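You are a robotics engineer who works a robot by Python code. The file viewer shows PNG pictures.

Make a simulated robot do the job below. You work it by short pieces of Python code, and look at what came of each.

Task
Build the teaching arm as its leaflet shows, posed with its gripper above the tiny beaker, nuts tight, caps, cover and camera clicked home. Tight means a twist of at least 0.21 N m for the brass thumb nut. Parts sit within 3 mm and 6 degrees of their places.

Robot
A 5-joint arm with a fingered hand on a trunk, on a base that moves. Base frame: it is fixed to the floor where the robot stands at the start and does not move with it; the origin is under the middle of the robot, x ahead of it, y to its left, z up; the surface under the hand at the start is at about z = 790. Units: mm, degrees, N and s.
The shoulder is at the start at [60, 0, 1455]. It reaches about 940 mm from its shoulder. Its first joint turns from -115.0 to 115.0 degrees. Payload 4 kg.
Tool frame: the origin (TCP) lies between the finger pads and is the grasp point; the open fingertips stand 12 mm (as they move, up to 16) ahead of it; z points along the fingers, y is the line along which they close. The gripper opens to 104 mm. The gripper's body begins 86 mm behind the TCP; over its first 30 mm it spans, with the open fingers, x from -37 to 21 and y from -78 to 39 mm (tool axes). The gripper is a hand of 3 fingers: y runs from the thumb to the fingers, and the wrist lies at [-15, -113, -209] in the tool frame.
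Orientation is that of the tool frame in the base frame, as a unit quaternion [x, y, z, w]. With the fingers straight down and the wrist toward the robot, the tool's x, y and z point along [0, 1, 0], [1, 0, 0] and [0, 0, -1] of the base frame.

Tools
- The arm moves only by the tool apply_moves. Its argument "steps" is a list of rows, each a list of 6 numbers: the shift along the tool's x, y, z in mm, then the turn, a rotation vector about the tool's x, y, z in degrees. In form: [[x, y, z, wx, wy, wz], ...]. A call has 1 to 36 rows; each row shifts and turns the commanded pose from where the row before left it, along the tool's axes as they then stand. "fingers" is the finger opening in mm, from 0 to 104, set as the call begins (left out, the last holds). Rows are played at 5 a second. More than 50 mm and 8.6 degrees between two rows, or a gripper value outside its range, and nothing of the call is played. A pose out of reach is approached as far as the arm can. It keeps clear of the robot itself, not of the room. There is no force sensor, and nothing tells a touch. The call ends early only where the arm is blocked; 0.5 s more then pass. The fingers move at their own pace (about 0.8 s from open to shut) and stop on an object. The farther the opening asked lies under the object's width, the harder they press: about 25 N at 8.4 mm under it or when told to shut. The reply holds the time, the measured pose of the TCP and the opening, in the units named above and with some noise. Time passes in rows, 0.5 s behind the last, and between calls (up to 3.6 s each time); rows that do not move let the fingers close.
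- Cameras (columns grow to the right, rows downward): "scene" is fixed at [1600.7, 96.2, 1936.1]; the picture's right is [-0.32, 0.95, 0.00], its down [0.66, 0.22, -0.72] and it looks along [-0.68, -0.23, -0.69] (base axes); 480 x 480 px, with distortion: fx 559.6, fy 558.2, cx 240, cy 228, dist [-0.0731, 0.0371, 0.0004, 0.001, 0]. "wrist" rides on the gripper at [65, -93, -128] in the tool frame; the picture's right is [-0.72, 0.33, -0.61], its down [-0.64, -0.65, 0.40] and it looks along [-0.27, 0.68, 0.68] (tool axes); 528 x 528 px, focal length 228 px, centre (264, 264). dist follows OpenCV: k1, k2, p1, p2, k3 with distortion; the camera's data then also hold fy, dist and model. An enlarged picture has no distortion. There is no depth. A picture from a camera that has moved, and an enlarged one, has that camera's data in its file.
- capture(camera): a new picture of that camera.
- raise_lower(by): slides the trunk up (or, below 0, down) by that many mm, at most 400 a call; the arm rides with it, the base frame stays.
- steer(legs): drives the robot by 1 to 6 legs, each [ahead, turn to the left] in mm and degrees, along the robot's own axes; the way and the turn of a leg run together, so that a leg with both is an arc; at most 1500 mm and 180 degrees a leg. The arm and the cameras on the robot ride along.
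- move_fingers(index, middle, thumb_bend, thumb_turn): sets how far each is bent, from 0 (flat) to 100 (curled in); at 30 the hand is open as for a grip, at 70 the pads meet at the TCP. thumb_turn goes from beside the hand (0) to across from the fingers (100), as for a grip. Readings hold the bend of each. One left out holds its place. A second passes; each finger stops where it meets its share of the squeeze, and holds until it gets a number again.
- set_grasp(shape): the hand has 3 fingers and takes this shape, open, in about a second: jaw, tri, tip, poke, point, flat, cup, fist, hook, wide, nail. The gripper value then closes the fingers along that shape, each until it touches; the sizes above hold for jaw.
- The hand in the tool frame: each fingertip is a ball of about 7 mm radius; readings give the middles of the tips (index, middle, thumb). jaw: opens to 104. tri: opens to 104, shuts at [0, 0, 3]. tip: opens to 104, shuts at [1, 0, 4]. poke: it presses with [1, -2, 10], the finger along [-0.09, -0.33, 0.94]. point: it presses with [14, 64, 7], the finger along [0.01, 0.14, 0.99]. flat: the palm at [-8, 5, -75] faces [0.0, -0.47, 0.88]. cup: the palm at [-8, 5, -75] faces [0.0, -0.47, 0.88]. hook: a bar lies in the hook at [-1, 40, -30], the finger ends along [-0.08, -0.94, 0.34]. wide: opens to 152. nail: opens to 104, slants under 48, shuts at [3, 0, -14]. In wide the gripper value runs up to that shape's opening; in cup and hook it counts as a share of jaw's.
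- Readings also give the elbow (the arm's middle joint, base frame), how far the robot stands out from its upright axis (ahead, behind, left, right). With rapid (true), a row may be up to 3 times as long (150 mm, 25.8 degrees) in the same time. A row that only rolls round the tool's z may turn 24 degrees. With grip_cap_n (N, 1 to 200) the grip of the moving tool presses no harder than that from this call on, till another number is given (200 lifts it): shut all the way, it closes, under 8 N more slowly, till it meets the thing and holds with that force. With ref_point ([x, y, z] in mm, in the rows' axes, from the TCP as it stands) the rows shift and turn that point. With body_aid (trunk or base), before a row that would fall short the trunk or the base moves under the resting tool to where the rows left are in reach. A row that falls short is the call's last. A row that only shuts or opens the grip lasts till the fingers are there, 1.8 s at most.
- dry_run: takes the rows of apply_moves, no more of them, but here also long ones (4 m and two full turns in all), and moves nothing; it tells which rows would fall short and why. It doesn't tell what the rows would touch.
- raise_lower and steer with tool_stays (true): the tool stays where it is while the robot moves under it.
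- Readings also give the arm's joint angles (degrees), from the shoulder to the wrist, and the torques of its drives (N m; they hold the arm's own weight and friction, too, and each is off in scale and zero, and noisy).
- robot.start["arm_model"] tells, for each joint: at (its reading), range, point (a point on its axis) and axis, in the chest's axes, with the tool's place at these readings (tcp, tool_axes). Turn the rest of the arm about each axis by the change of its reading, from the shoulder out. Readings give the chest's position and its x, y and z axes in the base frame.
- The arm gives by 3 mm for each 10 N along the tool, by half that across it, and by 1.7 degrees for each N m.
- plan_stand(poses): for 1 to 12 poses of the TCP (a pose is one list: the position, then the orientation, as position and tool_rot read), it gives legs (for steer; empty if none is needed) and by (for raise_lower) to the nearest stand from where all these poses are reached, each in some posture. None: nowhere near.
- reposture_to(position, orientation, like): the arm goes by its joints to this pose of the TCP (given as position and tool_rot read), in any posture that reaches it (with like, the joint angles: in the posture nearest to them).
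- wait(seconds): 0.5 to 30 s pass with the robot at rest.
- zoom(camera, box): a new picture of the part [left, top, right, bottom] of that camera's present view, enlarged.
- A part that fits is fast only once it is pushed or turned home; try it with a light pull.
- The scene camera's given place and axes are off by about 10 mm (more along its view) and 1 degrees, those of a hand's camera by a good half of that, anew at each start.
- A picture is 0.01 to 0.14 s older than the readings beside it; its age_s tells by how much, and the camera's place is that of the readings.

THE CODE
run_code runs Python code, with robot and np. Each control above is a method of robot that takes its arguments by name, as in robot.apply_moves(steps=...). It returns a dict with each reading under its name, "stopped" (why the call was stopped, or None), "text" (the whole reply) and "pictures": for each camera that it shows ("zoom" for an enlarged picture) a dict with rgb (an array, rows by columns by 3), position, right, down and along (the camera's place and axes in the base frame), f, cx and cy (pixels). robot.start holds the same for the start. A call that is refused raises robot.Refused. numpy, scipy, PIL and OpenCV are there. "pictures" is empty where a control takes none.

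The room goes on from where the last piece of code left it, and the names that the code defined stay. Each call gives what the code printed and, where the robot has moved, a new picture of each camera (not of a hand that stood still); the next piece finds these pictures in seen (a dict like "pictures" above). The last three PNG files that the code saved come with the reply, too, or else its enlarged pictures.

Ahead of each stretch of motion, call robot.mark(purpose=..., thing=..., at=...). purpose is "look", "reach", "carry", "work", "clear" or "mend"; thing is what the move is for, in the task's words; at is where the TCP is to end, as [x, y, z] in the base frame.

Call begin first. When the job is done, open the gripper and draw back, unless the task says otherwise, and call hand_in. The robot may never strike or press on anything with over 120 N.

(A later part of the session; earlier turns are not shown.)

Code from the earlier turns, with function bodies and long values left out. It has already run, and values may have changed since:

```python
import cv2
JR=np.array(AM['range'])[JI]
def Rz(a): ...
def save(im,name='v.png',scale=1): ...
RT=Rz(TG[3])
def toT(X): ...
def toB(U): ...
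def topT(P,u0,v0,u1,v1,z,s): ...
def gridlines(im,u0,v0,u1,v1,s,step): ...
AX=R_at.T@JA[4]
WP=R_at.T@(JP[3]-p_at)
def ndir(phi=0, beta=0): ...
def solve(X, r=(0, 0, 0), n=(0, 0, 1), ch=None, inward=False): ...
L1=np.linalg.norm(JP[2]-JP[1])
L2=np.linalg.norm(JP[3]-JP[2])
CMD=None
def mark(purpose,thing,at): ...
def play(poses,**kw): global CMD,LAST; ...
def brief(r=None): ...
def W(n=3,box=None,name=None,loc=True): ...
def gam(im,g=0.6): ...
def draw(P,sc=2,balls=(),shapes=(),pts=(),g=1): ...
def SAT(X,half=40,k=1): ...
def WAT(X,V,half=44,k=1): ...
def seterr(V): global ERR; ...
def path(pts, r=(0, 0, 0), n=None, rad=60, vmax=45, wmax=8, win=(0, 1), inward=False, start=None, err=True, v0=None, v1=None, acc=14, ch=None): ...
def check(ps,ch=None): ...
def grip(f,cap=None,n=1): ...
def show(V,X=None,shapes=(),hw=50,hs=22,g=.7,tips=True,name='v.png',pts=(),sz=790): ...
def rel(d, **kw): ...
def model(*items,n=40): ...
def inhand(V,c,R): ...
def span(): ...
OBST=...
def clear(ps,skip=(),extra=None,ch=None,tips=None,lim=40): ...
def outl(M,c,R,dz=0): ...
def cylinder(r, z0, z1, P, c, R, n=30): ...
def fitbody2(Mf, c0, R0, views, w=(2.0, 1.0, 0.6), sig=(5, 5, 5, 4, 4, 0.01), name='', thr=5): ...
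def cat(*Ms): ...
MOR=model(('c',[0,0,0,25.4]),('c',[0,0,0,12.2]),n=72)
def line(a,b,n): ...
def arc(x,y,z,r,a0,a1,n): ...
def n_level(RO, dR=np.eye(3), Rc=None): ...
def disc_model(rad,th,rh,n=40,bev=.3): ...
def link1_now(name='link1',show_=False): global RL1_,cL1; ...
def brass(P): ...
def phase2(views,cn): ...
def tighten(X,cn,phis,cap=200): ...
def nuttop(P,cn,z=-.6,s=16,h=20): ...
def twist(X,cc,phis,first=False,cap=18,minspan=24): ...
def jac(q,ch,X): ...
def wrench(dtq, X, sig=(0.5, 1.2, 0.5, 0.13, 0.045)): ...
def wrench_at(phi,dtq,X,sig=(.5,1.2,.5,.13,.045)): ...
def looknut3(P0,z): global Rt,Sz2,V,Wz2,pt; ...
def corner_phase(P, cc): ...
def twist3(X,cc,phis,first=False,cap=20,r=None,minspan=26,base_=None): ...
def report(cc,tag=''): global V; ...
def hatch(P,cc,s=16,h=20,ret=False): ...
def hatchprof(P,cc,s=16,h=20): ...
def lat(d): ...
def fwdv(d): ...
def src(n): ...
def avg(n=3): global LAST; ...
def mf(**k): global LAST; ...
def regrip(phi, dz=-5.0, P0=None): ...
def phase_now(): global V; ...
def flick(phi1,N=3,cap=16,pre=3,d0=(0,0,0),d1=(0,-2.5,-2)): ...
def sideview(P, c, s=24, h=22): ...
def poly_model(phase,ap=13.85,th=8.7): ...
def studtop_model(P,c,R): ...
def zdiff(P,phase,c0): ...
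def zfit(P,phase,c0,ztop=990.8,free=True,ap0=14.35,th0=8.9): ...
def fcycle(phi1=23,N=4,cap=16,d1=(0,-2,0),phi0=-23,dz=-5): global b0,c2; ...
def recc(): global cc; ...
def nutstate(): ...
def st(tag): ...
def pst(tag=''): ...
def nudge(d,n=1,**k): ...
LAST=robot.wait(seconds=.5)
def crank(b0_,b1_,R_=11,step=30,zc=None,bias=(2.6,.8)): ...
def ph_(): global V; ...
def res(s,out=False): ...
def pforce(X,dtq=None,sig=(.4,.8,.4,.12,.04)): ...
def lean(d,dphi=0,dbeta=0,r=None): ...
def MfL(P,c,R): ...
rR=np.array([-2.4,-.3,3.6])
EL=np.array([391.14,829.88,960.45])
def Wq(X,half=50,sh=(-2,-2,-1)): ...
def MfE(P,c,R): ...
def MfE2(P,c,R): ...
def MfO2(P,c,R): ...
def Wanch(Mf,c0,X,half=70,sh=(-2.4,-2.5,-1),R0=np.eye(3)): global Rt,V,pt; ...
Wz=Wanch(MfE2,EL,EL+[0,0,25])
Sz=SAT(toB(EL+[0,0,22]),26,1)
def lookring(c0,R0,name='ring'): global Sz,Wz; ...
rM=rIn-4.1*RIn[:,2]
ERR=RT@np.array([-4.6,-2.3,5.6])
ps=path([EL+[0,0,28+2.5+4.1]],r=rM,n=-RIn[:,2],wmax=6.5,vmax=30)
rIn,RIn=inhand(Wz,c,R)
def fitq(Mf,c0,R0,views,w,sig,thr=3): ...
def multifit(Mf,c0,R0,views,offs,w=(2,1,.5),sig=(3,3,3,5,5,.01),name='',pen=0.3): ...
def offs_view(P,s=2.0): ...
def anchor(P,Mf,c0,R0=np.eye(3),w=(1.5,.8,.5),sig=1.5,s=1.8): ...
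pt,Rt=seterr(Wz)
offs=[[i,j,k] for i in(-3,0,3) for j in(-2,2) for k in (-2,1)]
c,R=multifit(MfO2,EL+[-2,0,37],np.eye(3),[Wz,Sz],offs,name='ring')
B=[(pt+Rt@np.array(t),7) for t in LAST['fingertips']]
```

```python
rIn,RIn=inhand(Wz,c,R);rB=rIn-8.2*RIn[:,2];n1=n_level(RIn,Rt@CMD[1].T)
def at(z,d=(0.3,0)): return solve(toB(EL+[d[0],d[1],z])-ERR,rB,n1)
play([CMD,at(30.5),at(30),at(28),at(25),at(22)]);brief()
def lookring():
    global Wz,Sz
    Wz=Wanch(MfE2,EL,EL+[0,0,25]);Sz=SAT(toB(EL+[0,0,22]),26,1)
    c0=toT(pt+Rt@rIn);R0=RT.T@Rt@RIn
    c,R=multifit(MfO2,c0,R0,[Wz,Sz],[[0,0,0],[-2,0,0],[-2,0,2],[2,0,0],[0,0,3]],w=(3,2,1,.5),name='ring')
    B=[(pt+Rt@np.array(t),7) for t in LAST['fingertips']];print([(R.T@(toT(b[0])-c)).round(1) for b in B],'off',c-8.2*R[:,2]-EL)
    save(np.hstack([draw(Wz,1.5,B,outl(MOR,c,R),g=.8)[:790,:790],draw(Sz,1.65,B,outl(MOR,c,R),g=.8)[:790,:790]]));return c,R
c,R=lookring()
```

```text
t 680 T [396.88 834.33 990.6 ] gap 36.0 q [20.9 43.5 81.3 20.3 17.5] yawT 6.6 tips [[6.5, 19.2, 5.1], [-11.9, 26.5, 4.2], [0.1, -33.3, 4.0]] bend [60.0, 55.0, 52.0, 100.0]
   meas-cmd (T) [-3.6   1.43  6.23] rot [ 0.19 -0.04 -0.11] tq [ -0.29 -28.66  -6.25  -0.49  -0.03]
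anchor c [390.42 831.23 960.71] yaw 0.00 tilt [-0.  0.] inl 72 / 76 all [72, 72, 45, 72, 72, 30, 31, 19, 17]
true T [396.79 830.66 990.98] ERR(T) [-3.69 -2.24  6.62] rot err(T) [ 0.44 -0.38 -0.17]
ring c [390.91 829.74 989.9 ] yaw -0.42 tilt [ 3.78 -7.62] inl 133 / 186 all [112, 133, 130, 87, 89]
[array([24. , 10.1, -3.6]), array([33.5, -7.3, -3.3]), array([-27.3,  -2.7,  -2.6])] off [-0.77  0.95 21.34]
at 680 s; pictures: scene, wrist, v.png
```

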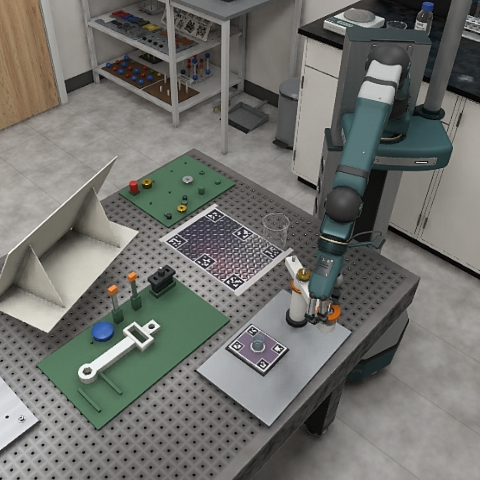

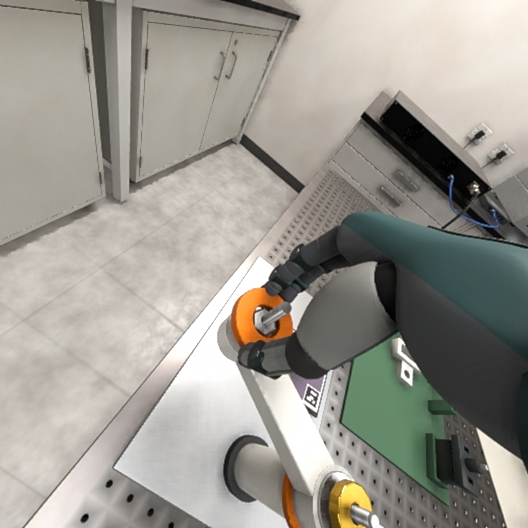

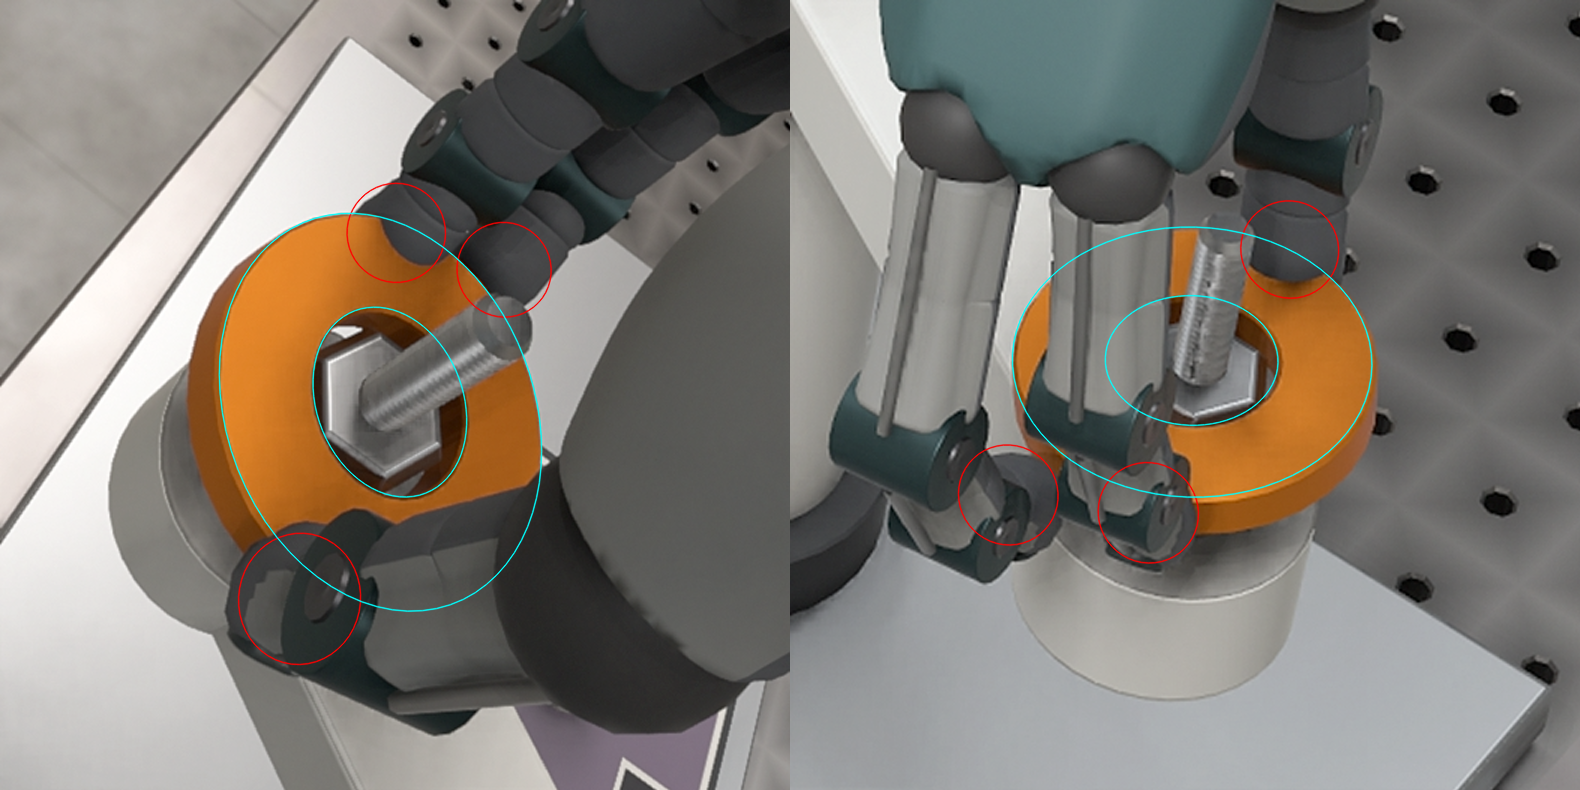

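```python
rIn,RIn=inhand(Wz,c,R);rB=rIn-8.2*RIn[:,2];n0=CMD[1].T@[0,0,-1.];n1=(n_level(RIn,Rt@CMD[1].T)+n0)/2
play([CMD]+[at(z,(.3,0)) for z in (19.5,16,12,8,4.5,2,1)]);brief()
c,R=lookring()
```

```text
t 682 T [397.46 835.02 971.1 ] gap 37.0 q [20.5 45.4 81.1 18.1 10. ] yawT 12.9 tips [[6.5, 19.2, 5.1], [-11.9, 26.5, 4.2], [-0.1, -34.1, 3.6]] bend [60.0, 55.0, 53.0, 100.0]
   meas-cmd (T) [-3.76  1.68  6.92] rot [0.12 0.06 0.03] tq [ -0.11 -27.72  -4.92  -0.23  -0.07]
anchor c [390.73 830.71 959.25] yaw 0.00 tilt [-0.  0.] inl 48 / 54 all [27, 43, 25, 31, 48, 16, 20, 15, 8]
true T [396.87 831.45 971.88] ERR(T) [-4.35 -1.89  7.7 ] rot err(T) [ 0.29 -0.26  0.05]
ring c [390.78 830.39 969.48] yaw 5.84 tilt [0.34 0.02] inl 160 / 193 all [158, 160, 157, 160, 159]
[array([24.2,  9.7, -2.5]), array([33.7, -7.6, -3.6]), array([-27.8,  -3.5,  -0.3])] off [-0.41  0.51  0.83]
at 682 s; pictures: scene, wrist, v.png
```

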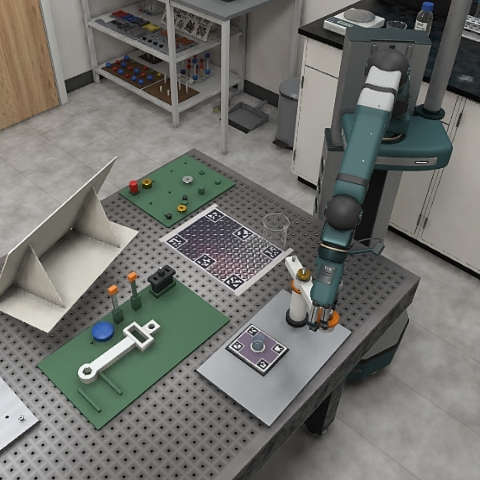

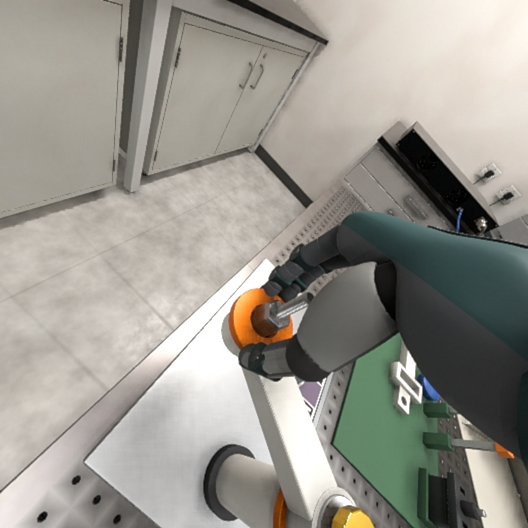

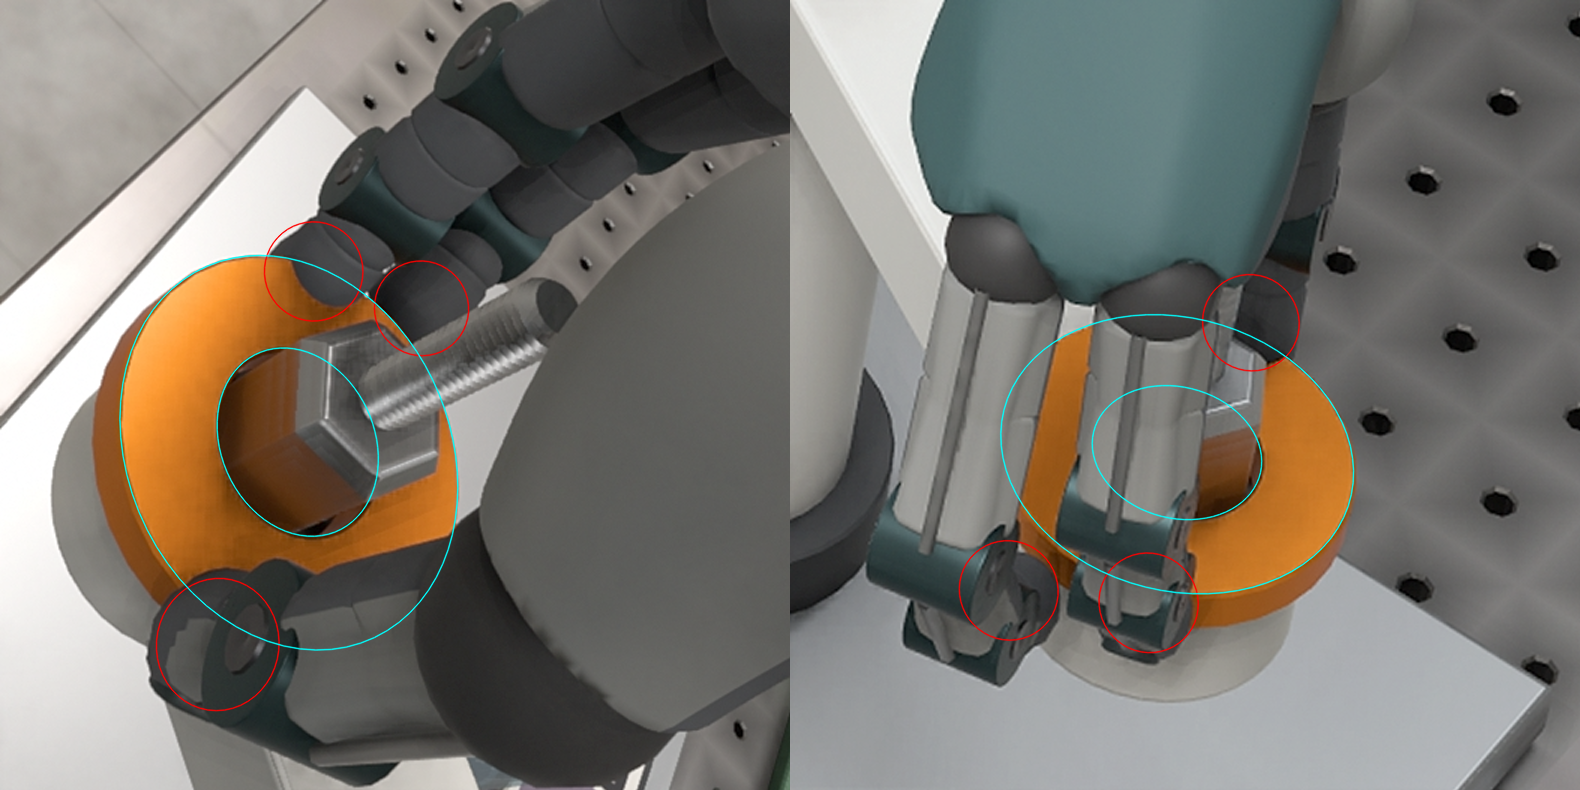

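```python
OBST['ring2']=(*EL[:2],960,969,26);OBST.pop('orA')
CW=np.array([231.5,22.4,817.1])
ERR=RT@np.array([-4,-2,6.3]);X=toT(CMD[0]+ERR+CMD[1]@rR)
E1=RT@np.array([-1.5,.5,4.3]);T=lambda X,E:toT(toB(X)-E)
ps=path([T(X+[-2,0,80],ERR),T([345,640,1050],ERR),T(CW+[0,35,110],E1),T(CW+[0,0,30],E1)],r=rR,n=ndir(8,0),win=(.08,.6),rad=45,vmax=49,err=False)
clear(ps,lim=25,tips=[[6,41,3.6],[-11,41,3.6],[0,-42,3]]);check(ps)
mark('clear','orange ring',toB(X+[0,0,80]))
k=next(i for i,(p,R) in enumerate(ps) if toT(p)[1]<700)
play([CMD]*3+ps[:k+1],fingers=68)
mark('reach','counterweight',toB(CW+[0,0,0]))
play(ps[k:],fingers=46);brief()
ERR=E1
MfC=disc_model(15.5,20,4.7,bev=.8);MC=model(('c',[0,0,0,15.3]),('c',[0,0,0,4.7]),n=72)
V=W();pt,Rt=seterr(V)
Wz=WAT(toB(CW),V,50,2);Sz=SAT(toB(CW),16,2)
c,R=multifit(MfC,CW,np.eye(3),[Wz,Sz],[[0,0,0],[1.5,0,0],[0,1.5,0]],sig=(3,3,1,.5,.5,.01),name='cw')
show(V,CW,shapes=outl(MC,c,R)+outl(MC,c,R,-20)[:1],hw=70,hs=26)
```

```text
clear {'camera': (21, 24, 10), 'L1_75': (19, 0, 12), 'L1_90': (10, 0, 12), 'L1_105': (6, 0, 12), 'L1_120': (9, 0, 12), 'L1el': (8, 0, 12), 'L1hex': (15, 0, 12), 'L1stud': (20, 0, 3), 'ring2': (1, 0, 12)}
rows 24 q range [20.69 22.75 70.37  3.3   9.75] [ 92.57  63.32 112.9   24.22  13.14] ok
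t 689 T [233.04  23.   849.2 ] gap 46.2 q [92.7 62.7 71.1  8.6 13.1] yawT -61.7 tips [[5.8, 30.2, 3.7], [-11.2, 30.0, 4.2], [0.2, -30.7, 3.4]] bend [52.0, 52.0, 53.0, 100.0]
   meas-cmd (T) [-1.75  0.47  2.5 ] rot [ 0.12  0.28 -0.  ] tq [ -0.56 -32.95  -5.14  -0.74   0.  ]
locate n 23 rms 0.31 shift(T) [-2.38  0.42 -0.61] rot [ 0.19 -0.57  0.33]
true T [231.7   23.09 848.56] ERR(T) [-3.09  0.56  1.86] rot err(T) [ 0.49 -0.5   0.02]
cw c [231.48  22.72 817.43] yaw -0.02 tilt [-0.54 -3.76] inl 99 / 128 all [98, 99, 98]
at 689 s; pictures: scene, wrist, v.png
```

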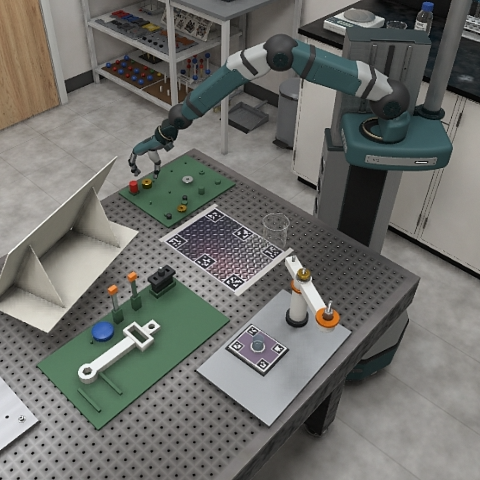

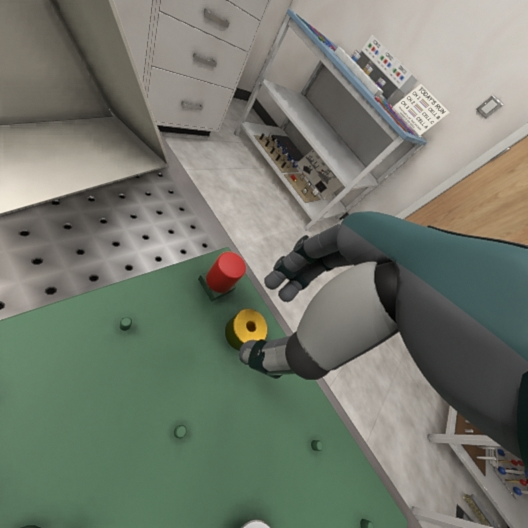

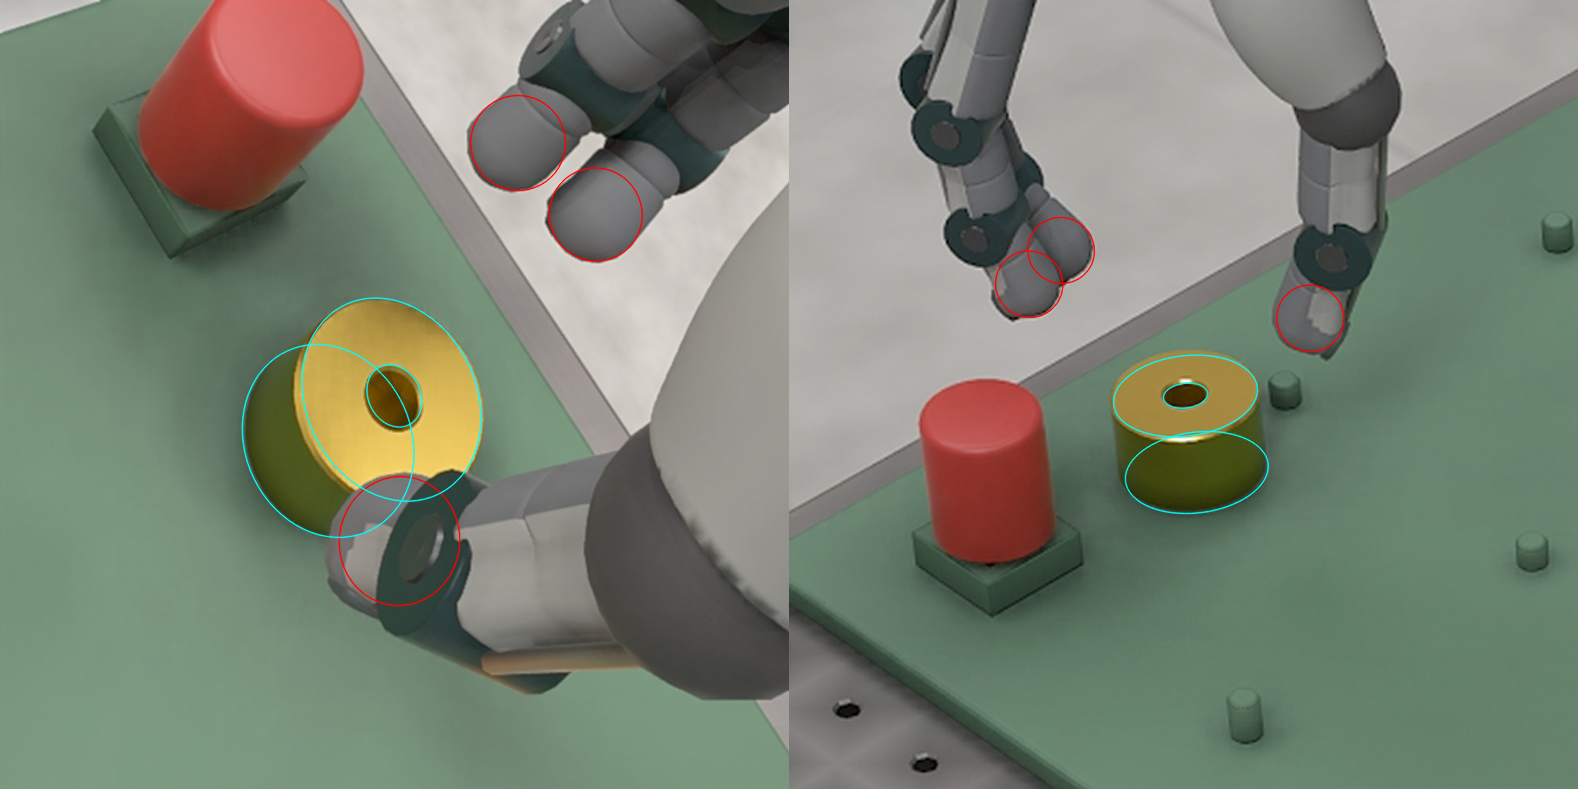

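```python
def MfC(P,c,R,rad=16.2,th=20):
    o=R.T@(toT(P['position'])-c);a=np.degrees(np.arctan2(o[1],o[0]))
    return cat(arc(0,0,-.3,rad-.3,a+85,a+275,36),arc(0,0,-th+.3,rad-.3,a-80,a+80,36),arc(0,0,0,4.9,0,350,24),cylinder(rad,-th+3,-3,P,c,R,14))
MC=model(('c',[0,0,0,16]),('c',[0,0,0,4.9]),n=72)
for rad in (15.8,16.2,16.6):
  for th in (19,20,21):
    print(rad,th,fitq(lambda P,c,R:MfC(P,c,R,rad,th),CW,np.eye(3),[Sz,Wz],(1.5,1,.5),(3,3,2,.01,.01,.01))[::2])
ps=path([np.r_[CW[:2],809.3]],r=rR,vmax=18,v1=4)
play(ps,fingers=42);brief()
mark('carry','counterweight',toB([301,666,975]))
grip(0,8,n=4);print(span(),LAST['fingertips'])
rel([0,0,24],r=rR,vmax=12);print(span(),LAST['fingertips'])
V=W();pt,Rt=seterr(V)
c0=toT(pt+Rt@rR)+[0,0,7.8];Wz=WAT(toB(c0),V,60,1);Sz=SAT(toB(c0+[0,0,-8]),18,1)
c,R=multifit(MfC,c0,np.eye(3),[Wz,Sz],[[0,0,0],[2,-2,0],[-2,2,0],[0,0,-2]],name='cw');rIn,RIn=inhand(V,c,R);print(rIn,RIn[:,2])
show(V,c,shapes=outl(MC,c,R)+outl(MC,c,R,-20)[:1],hw=70,hs=26)
```

```text
15.8 19 (array([231.22,  22.3 , 816.31]), 128)
15.8 20 (array([231.28,  23.17, 817.5 ]), 112)
15.8 21 (array([231.66,  22.84, 818.21]), 120)
16.2 19 (array([231.23,  22.93, 816.96]), 112)
16.2 20 (array([231.25,  22.91, 817.87]), 111)
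16.2 21 (array([231.17,  22.28, 817.43]), 86)
16.6 19 (array([231.04,  22.71, 817.18]), 105)
16.6 20 (array([230.67,  22.7 , 817.51]), 83)
16.6 21 (array([230.48,  21.99, 816.64]), 68)
t 690 T [233.62  24.67 813.7 ] gap 43.1 q [92.6 67.  68.9  6.5 13.2] yawT -61.7 tips [[5.8, 28.4, 3.5], [-11.1, 27.7, 4.7], [-0.2, -28.7, 2.7]] bend [54.0, 54.0, 54.0, 100.0]
   meas-cmd (T) [-2.76  2.2   2.36] rot [ 0.17  0.17 -0.1 ] tq [ -0.25 -33.5   -5.31  -0.71   0.01]
39.099999999999994 [[5.1, 18.4, 4.6], [-10.7, 18.9, 4.4], [0.0, -20.7, 2.7]]
38.5 [[5.1, 18.4, 4.6], [-11.1, 18.9, 6.1], [0.3, -20.1, 2.8]]
locate n 23 rms 0.30 shift(T) [-2.91  0.62 -0.73] rot [ 0.17 -0.56  0.31]
true T [233.45  24.06 836.79] ERR(T) [-2.93  1.59  1.45] rot err(T) [ 0.47 -0.52 -0.04]
cw c [230.11  22.16 839.46] yaw -0.06 tilt [-3.74 -1.83] inl 117 / 165 all [116, 108, 104, 117]
[-3.4   0.08 -3.22] [ 0.08 -0.01 -1.  ]
at 693 s; pictures: scene, wrist, v.png
```

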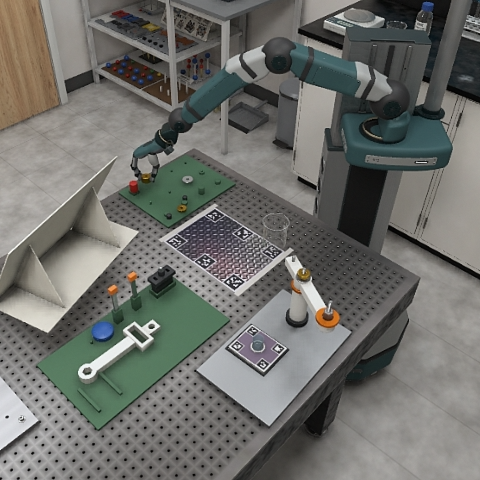

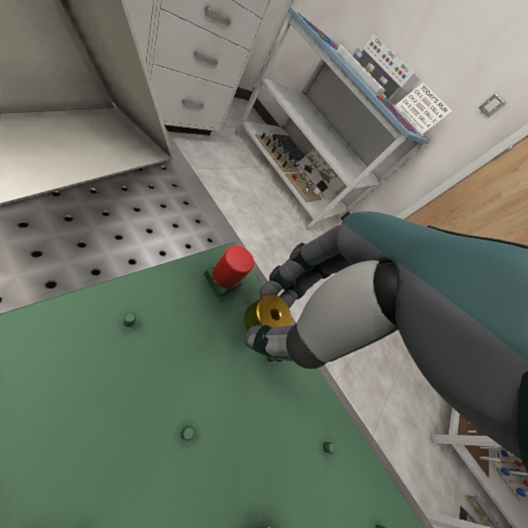

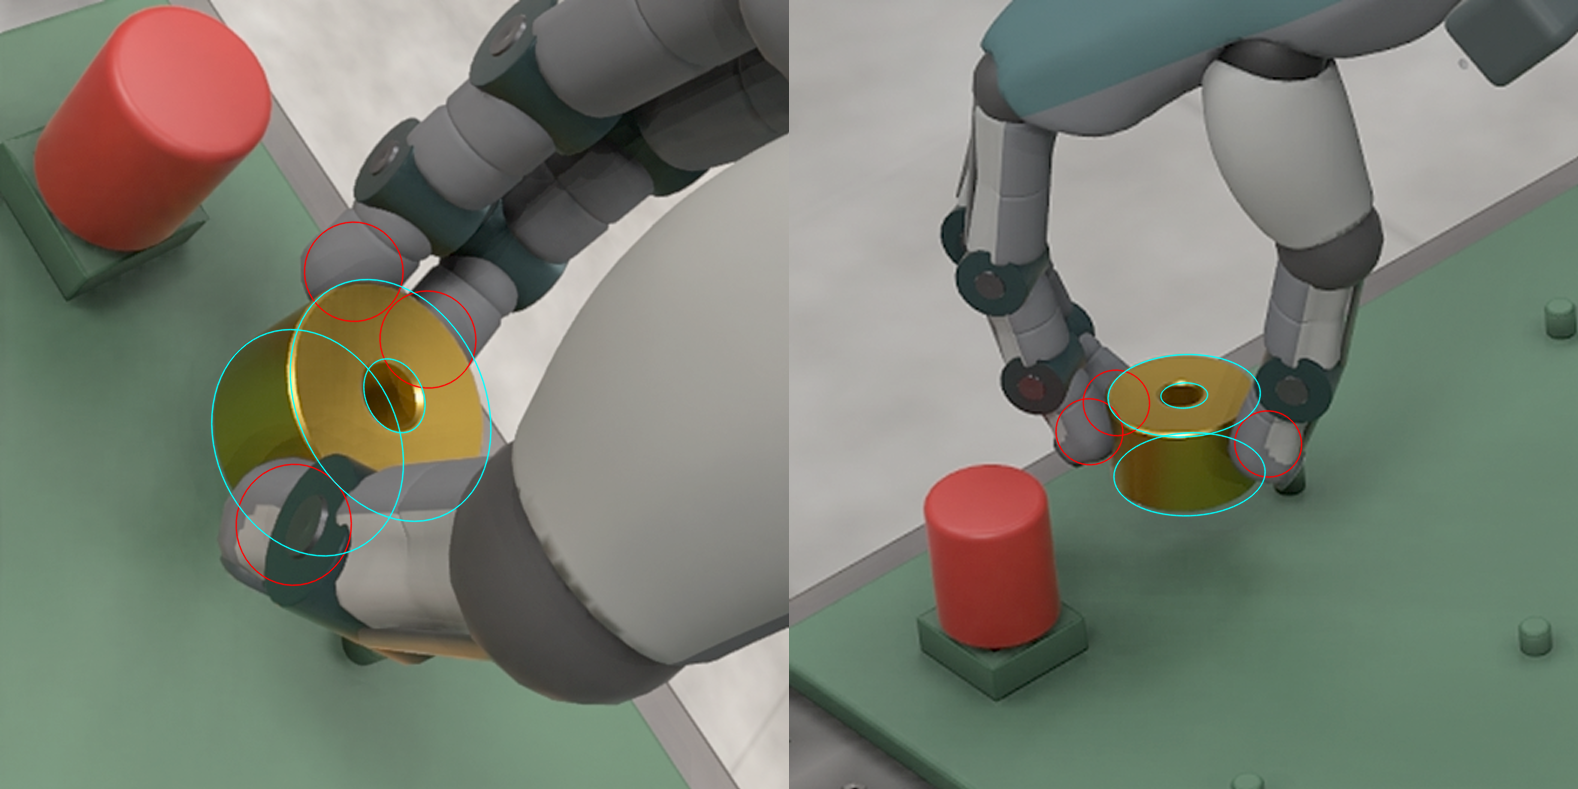

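```python
OBST.pop('cw');TP=np.array([301.15,665.96,960.35])
MfCW=lambda P,c,R:MfC(P,c,R,15.8,19);MC=model(('c',[0,0,0,15.6]),('c',[0,0,0,4.8]),n=72)
c,R=multifit(MfCW,c,R,[Wz,Sz],[[0,0,0],[0,0,-1]],name='cw');rIn,RIn=inhand(V,c,R);rB=rIn-19*RIn[:,2];print(rIn,RIn[:,2])
X=toT(CMD[0]+ERR+CMD[1]@rB);E2=RT@np.array([-3.7,-1.5,5.0])
ps=path([T(X+[0,15,60],ERR),T(TP+[-8,-90,62],E2),T(TP+[0,0,52],E2),T(TP+[0,0,22],E2)],r=rB,n=-RIn[:,2],rad=40,vmax=48,err=False)
ERR=E2;clear(ps,lim=25,extra=[np.r_[rIn+[0,0,10],18]]);check(ps)
play(ps);brief()
def MfP(P,c,R): return cat(cylinder(3.9,2,13,P,c,R,14),line(Rz(61.2)@[-16.5,-12,-.4],Rz(61.2)@[-16.5,12,-.4],14),line(Rz(61.2)@[-15,13.6,-.4],Rz(61.2)@[15,13.6,-.4],16))
def lookcw():
    global V,pt,Rt,Wz,Sz
    V=W();pt,Rt=seterr(V);c0=toT(pt+Rt@rIn);Wz=WAT(toB(c0+[0,0,-16]),V,62,1);Sz=SAT(toB(c0+[0,0,-16]),20,1)
    pw,_=multifit(MfP,TP,np.eye(3),[Wz],offs_view(Wz,1.2),w=(1.2,.8,.5),sig=(1,1,.3,.01,.01,.01),name='pin (wrist)',pen=1)
    c,R=multifit(MfCW,c0,RT.T@Rt@RIn,[Wz,Sz],[[0,0,0],[-2,0,0],[2,0,0],[0,0,-2]],name='cw');print('bottom off',c-19*R[:,2]-TP)
    S=outl(MC,c,R)+outl(MC,c,R,-19)+[('c',np.r_[TP+[0,0,15.8],3]),('c',np.r_[TP,3.9])]
    save(np.hstack([draw(Wz,1.5,(),S,g=.8)[:790,:790],draw(Sz,1.65,(),S,g=.8)[:790,:790]]));return c,R
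c,R=lookcw()
```

```text
cw c [230.85  22.85 839.46] yaw 0.02 tilt [-1.67 -0.24] inl 101 / 152 all [95, 101]
[-2.43 -0.18 -3.07] [ 0.12 -0.01 -0.99]
clear {'camera': (15, 0, 10), 'w1': (22, 20, 10), 'L1_-60': (13, 20, 35), 'L1_-45': (13, 20, 35), 'L1_-30': (15, 20, 35), 'L1_-15': (23, 20, 35), 'L1pin': (-3, 20, 35)}
rows 20 q range [33.23 17.74 69.49  0.65 11.88] [ 92.48  64.78 119.03   9.17  13.15] ok
t 697 T [301.09 670.65 998.7 ] gap 24.1 q [ 33.1  23.1 115.8   4.1  12. ] yawT -1.2 tips [[6.0, 16.4, 2.4], [-11.6, 18.7, 4.1], [0.3, -20.1, 2.8]] bend [63.0, 61.0, 61.0, 100.0]
   meas-cmd (T) [-3.96  0.4   5.1 ] rot [-0.05  0.05  0.12] tq [  0.03 -22.27  -5.47  -0.76   0.04]
locate n 122 rms 0.22 shift(T) [-1.2  -0.92 -0.33] rot [-0.06 -0.1  -0.08]
true T [300.09 669.16 998.3 ] ERR(T) [-4.97 -1.09  4.69] rot err(T) [ 0.1  -0.17  0.1 ]
pin (wrist) c [301.03 665.59 960.95] yaw 0.00 tilt [0. 0.] inl 30 / 33 all [18, 27, 31, 19, 28, 29, 26, 30, 18]
cw c [ 300.34  664.07 1000.01] yaw 60.27 tilt [-1.43 -7.14] inl 127 / 160 all [124, 109, 125, 127]
bottom off [-0.34  0.48 20.82]
at 697 s; pictures: scene, wrist, v.png
```

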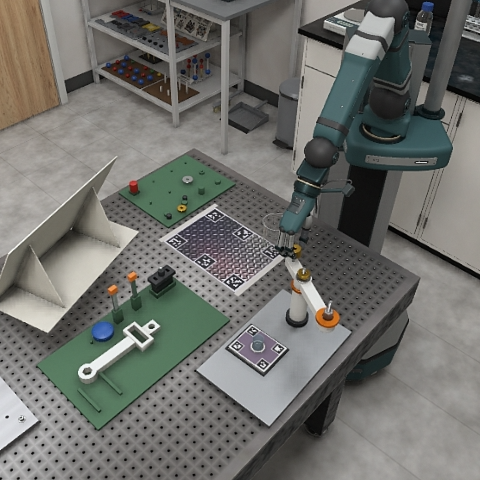

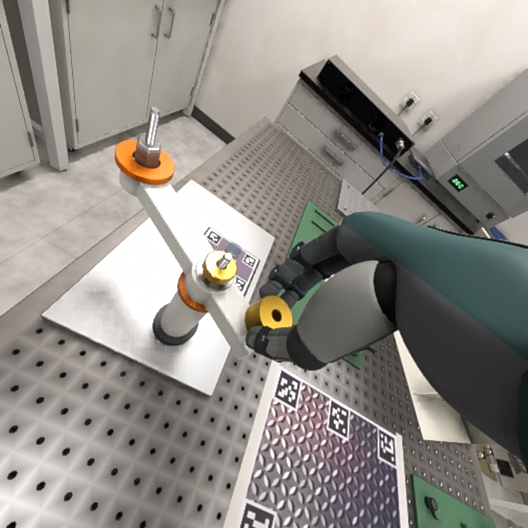

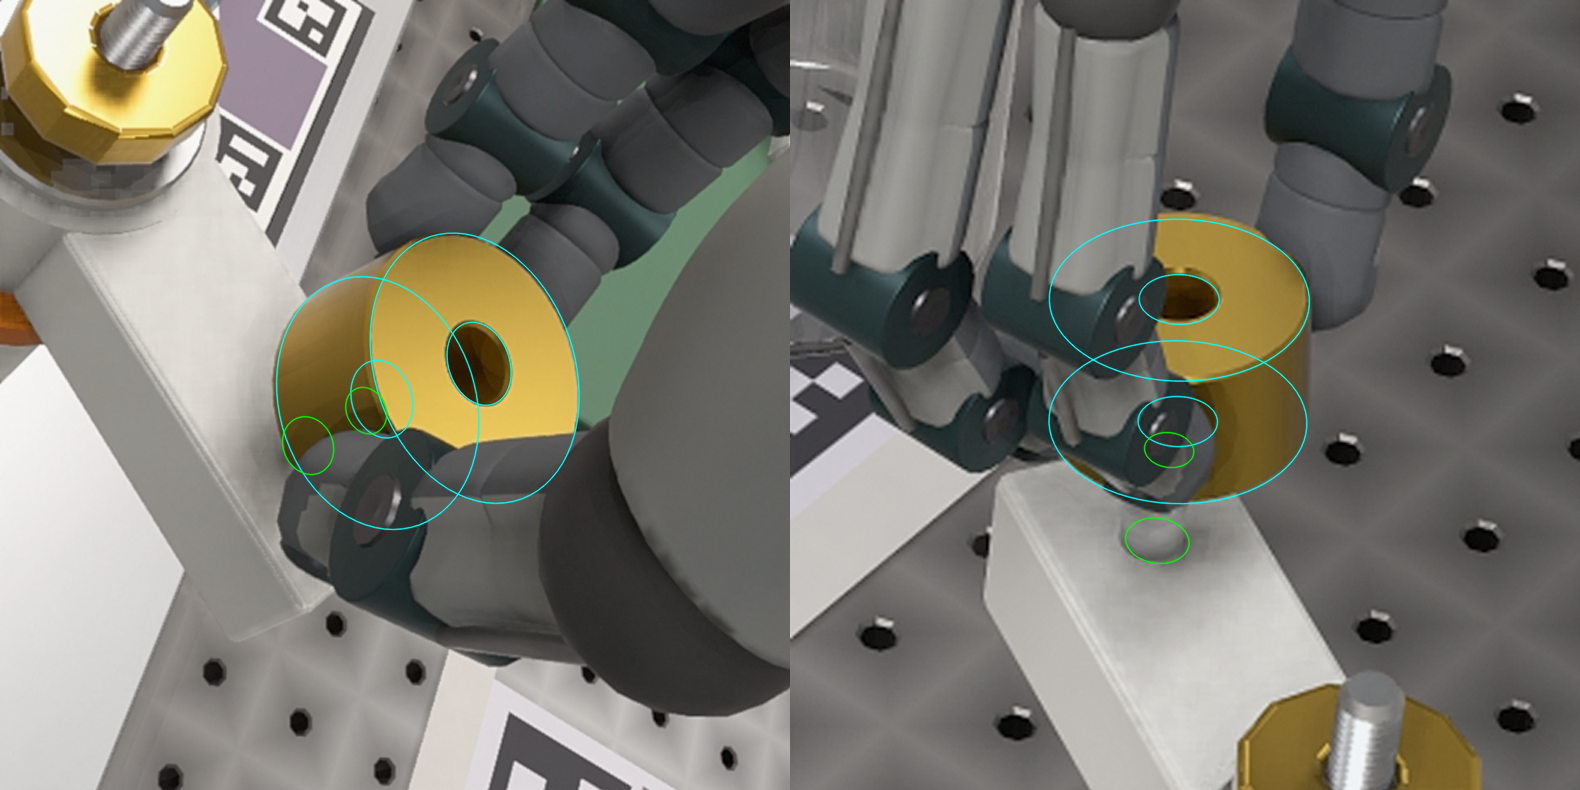

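```python
TP=np.array([301.1,665.6,960.35])
rIn,RIn=inhand(V,c,R);rB=rIn-19*RIn[:,2];n0=CMD[1].T@[0,0,-1.];n1=n_level(RIn,Rt@CMD[1].T)
def at(z,d=(0,0),n=None): return solve(toB(TP+[d[0],d[1],z])-ERR,rB,n1 if n is None else n)
play([CMD,at(20.5,n=(n0+n1)/2),at(19.5),at(17.5),at(15),at(12)]);brief()
c,R=lookcw()
```

```text
t 699 T [301.71 672.   988.6 ] gap 24.1 q [ 32.3  24.9 113.7   6.3   0.1] yawT 9.0 tips [[6.0, 16.4, 2.4], [-11.6, 18.7, 4.1], [0.3, -20.1, 2.8]] bend [63.0, 61.0, 61.0, 100.0]
   meas-cmd (T) [-3.23  0.58  4.28] rot [ 0.13 -0.11 -0.12] tq [ -0.73 -22.94  -5.24  -0.76   0.07]
locate n 120 rms 0.25 shift(T) [-1.72 -2.    0.62] rot [ 0.09  0.03 -0.08]
true T [300.4  670.29 988.62] ERR(T) [-4.53 -1.13  4.3 ] rot err(T) [ 0.25 -0.1  -0.08]
pin (wrist) c [301.37 665.4  961.06] yaw 0.00 tilt [0. 0.] inl 17 / 25 all [17, 16, 17, 17, 14, 15, 17, 17, 12]
cw c [301.7  665.51 990.75] yaw 70.83 tilt [ 0.05 -0.07] inl 105 / 147 all [105, 103, 102, 101]
bottom off [ 0.58 -0.06 11.4 ]
at 699 s; pictures: scene, wrist, v.png
```

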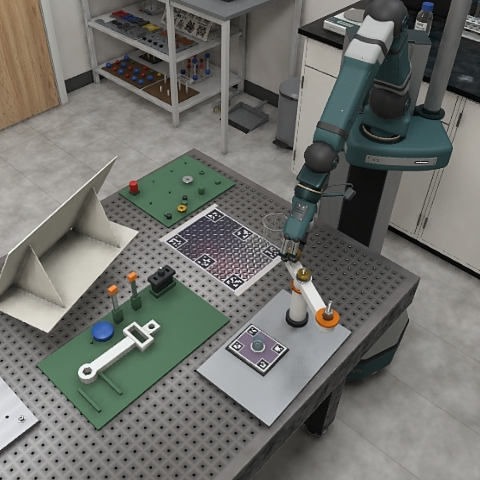

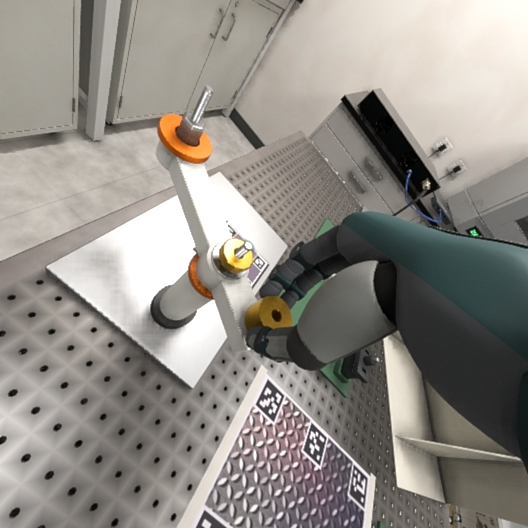

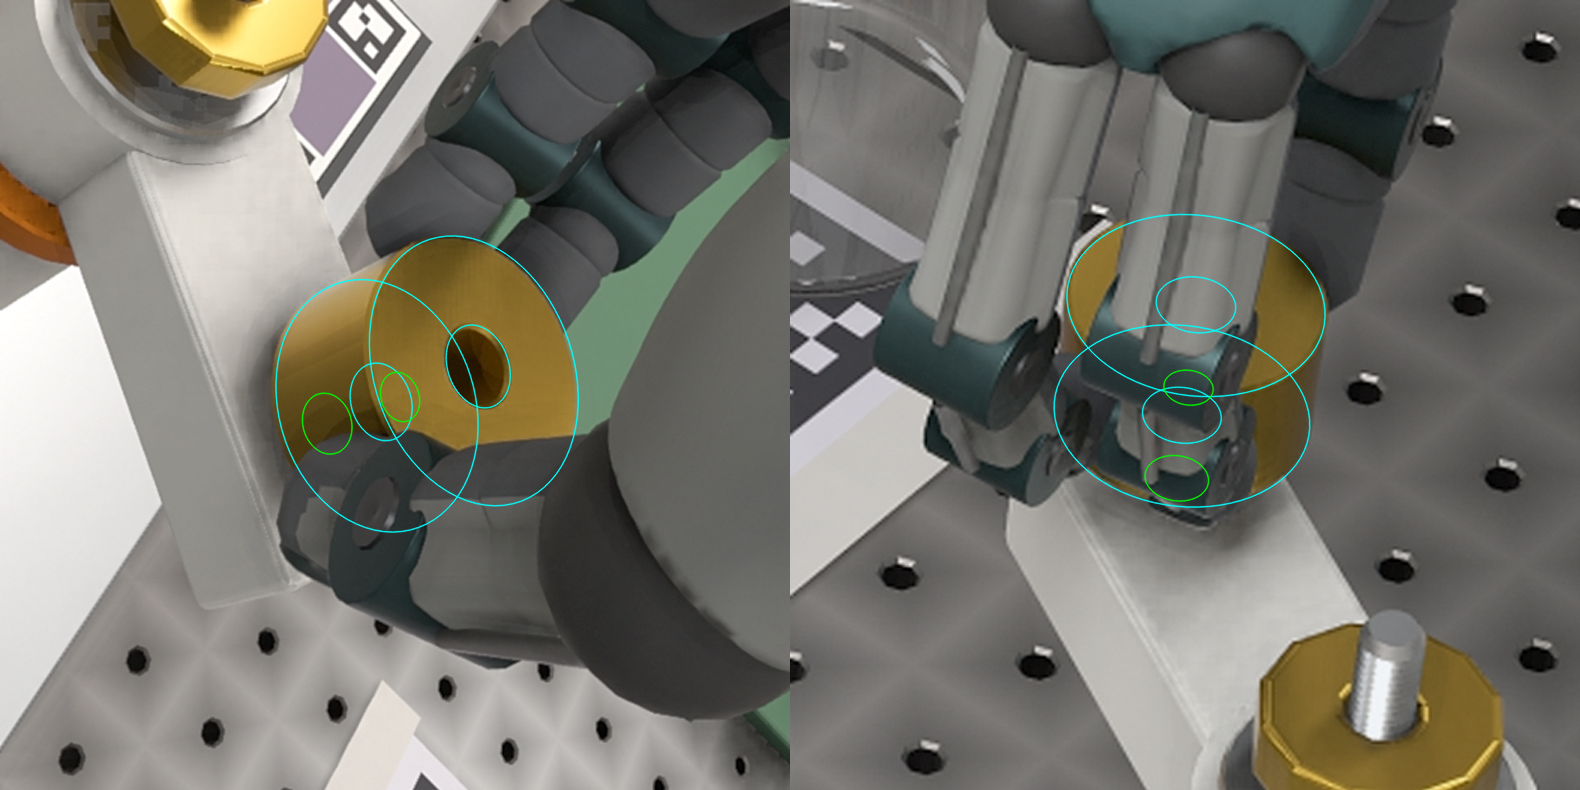

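```python
rIn,RIn=inhand(V,c,R);rB=rIn-19*RIn[:,2];n1=CMD[1].T@[0,0,-1.]
play([CMD]+[at(z,(.2,0)) for z in (8.5,5,2,0,-1.3)]);brief()
c,R=lookcw()
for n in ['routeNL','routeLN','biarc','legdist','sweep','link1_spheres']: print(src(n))
print(JR,L1,L2,AX,WP)
```

```text
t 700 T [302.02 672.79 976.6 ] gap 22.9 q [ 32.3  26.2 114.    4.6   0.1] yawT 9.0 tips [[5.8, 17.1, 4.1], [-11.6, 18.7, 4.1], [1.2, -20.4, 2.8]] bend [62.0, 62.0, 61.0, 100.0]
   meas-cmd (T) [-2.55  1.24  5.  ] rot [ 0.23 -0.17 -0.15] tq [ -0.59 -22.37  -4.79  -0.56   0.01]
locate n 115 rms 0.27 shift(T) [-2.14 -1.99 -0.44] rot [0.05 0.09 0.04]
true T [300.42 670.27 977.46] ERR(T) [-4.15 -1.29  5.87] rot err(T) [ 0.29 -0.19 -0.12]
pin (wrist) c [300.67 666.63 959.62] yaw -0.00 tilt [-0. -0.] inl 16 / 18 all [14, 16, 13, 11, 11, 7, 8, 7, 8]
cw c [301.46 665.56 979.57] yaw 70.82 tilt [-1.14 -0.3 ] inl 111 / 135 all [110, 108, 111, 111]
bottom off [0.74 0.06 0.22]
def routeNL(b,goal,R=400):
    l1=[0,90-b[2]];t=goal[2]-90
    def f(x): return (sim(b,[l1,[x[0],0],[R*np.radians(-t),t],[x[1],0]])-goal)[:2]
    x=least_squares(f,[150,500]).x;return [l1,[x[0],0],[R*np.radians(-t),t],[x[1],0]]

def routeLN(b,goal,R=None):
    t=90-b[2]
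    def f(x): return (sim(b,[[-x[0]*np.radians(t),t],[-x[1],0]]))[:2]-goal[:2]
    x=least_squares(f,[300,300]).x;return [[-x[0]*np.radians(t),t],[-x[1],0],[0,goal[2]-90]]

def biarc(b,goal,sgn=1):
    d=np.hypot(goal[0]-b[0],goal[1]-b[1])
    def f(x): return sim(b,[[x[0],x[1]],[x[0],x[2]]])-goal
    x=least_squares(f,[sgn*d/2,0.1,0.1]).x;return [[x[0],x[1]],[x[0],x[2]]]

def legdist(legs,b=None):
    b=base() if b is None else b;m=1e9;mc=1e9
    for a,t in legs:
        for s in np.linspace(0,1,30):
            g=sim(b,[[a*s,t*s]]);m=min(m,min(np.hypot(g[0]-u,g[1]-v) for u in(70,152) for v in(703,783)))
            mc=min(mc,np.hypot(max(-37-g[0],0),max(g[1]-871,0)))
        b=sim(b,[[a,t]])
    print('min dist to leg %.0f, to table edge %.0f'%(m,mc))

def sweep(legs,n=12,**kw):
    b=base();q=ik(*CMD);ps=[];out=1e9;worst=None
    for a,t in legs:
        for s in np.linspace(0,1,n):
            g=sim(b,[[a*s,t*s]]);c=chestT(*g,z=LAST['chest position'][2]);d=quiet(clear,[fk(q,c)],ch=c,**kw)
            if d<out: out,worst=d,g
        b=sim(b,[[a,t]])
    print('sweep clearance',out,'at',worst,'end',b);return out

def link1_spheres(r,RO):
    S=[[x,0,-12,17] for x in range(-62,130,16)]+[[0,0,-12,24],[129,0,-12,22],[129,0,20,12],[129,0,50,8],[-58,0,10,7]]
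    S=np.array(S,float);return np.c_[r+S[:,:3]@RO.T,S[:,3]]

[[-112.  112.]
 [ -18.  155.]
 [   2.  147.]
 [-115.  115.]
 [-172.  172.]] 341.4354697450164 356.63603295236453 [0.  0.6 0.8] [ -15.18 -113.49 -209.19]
at 700 s; pictures: scene, wrist, v.png
```

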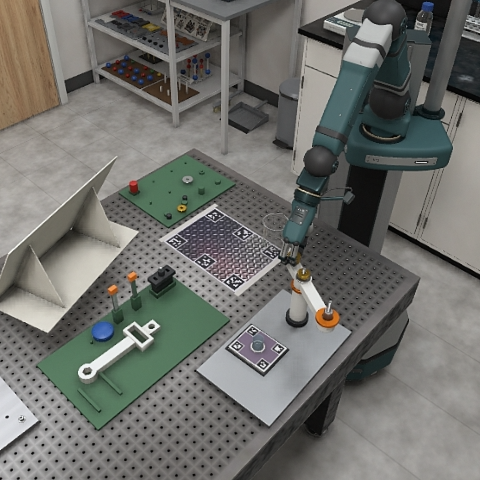

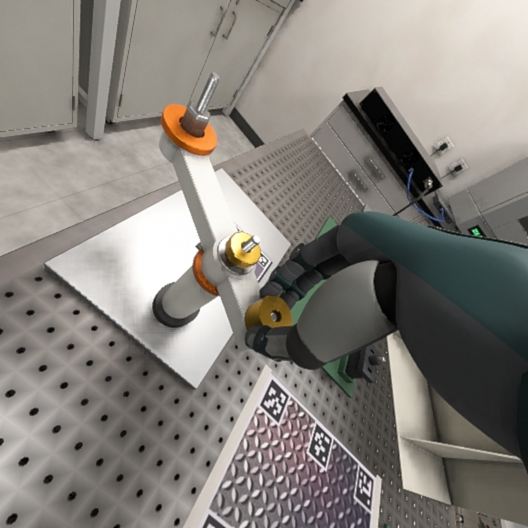

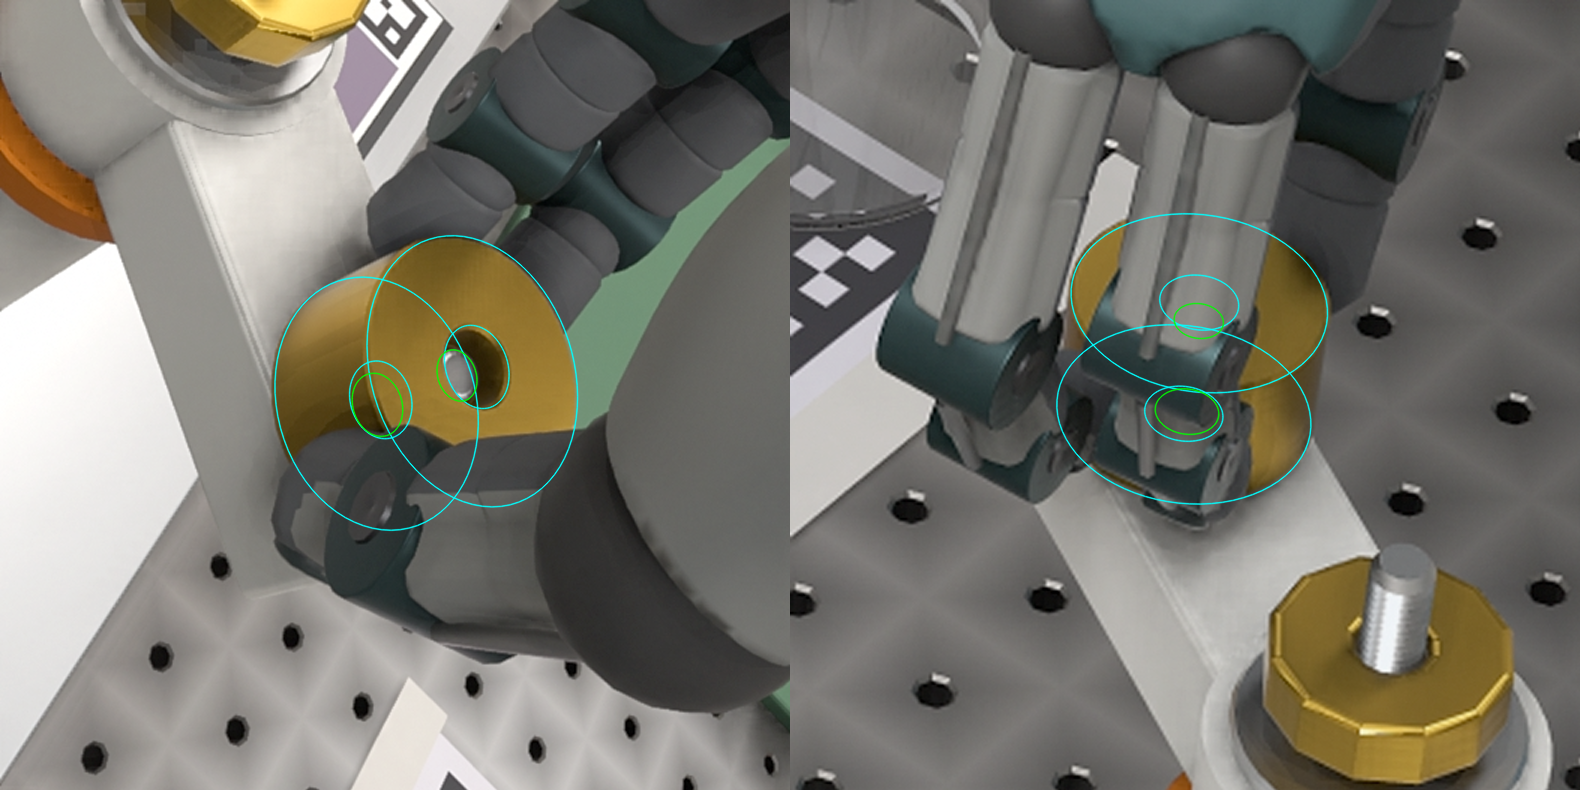

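```python
Sz=SAT(toB([700,468,808]),52,3)
save(cv2.resize(gam(Sz['rgb'],1.2),None,fx=2.6,fy=2.6,interpolation=cv2.INTER_CUBIC),'l2.png')
save(gridlines(gam(topT(Sz,570,420,830,520,809.5,6),1.2).copy(),570,420,830,520,6,10),'l2top.png')
Sz2_=SAT(toB([590,395,860]),60,3)
save(cv2.resize(gam(Sz2_['rgb'],.7),None,fx=2.6,fy=2.6,interpolation=cv2.INTER_CUBIC),'t2.png')
import glob;print(sorted(glob.glob('*.png')))
```

```text
['a.png', 'b.png', 'hov.png', 'l1.png', 'l2.png', 'l2top.png', 'n.png', 'none.png', 'p1.png', 'p2.png', 'p3.png', 'plate.png', 'r_p1.png', 'r_p2.png', 'r_p3.png', 'scene.png', 't2.png', 'ts.png', 'tw1.png', 'tw2.png', 'v.png', 'w.png', 'z1.png', 'z2.png', 'z3.png', 'z4.png', 'z5.png', 'z6.png']
at 700 s; pictures: l2.png, l2top.png, t2.png
```

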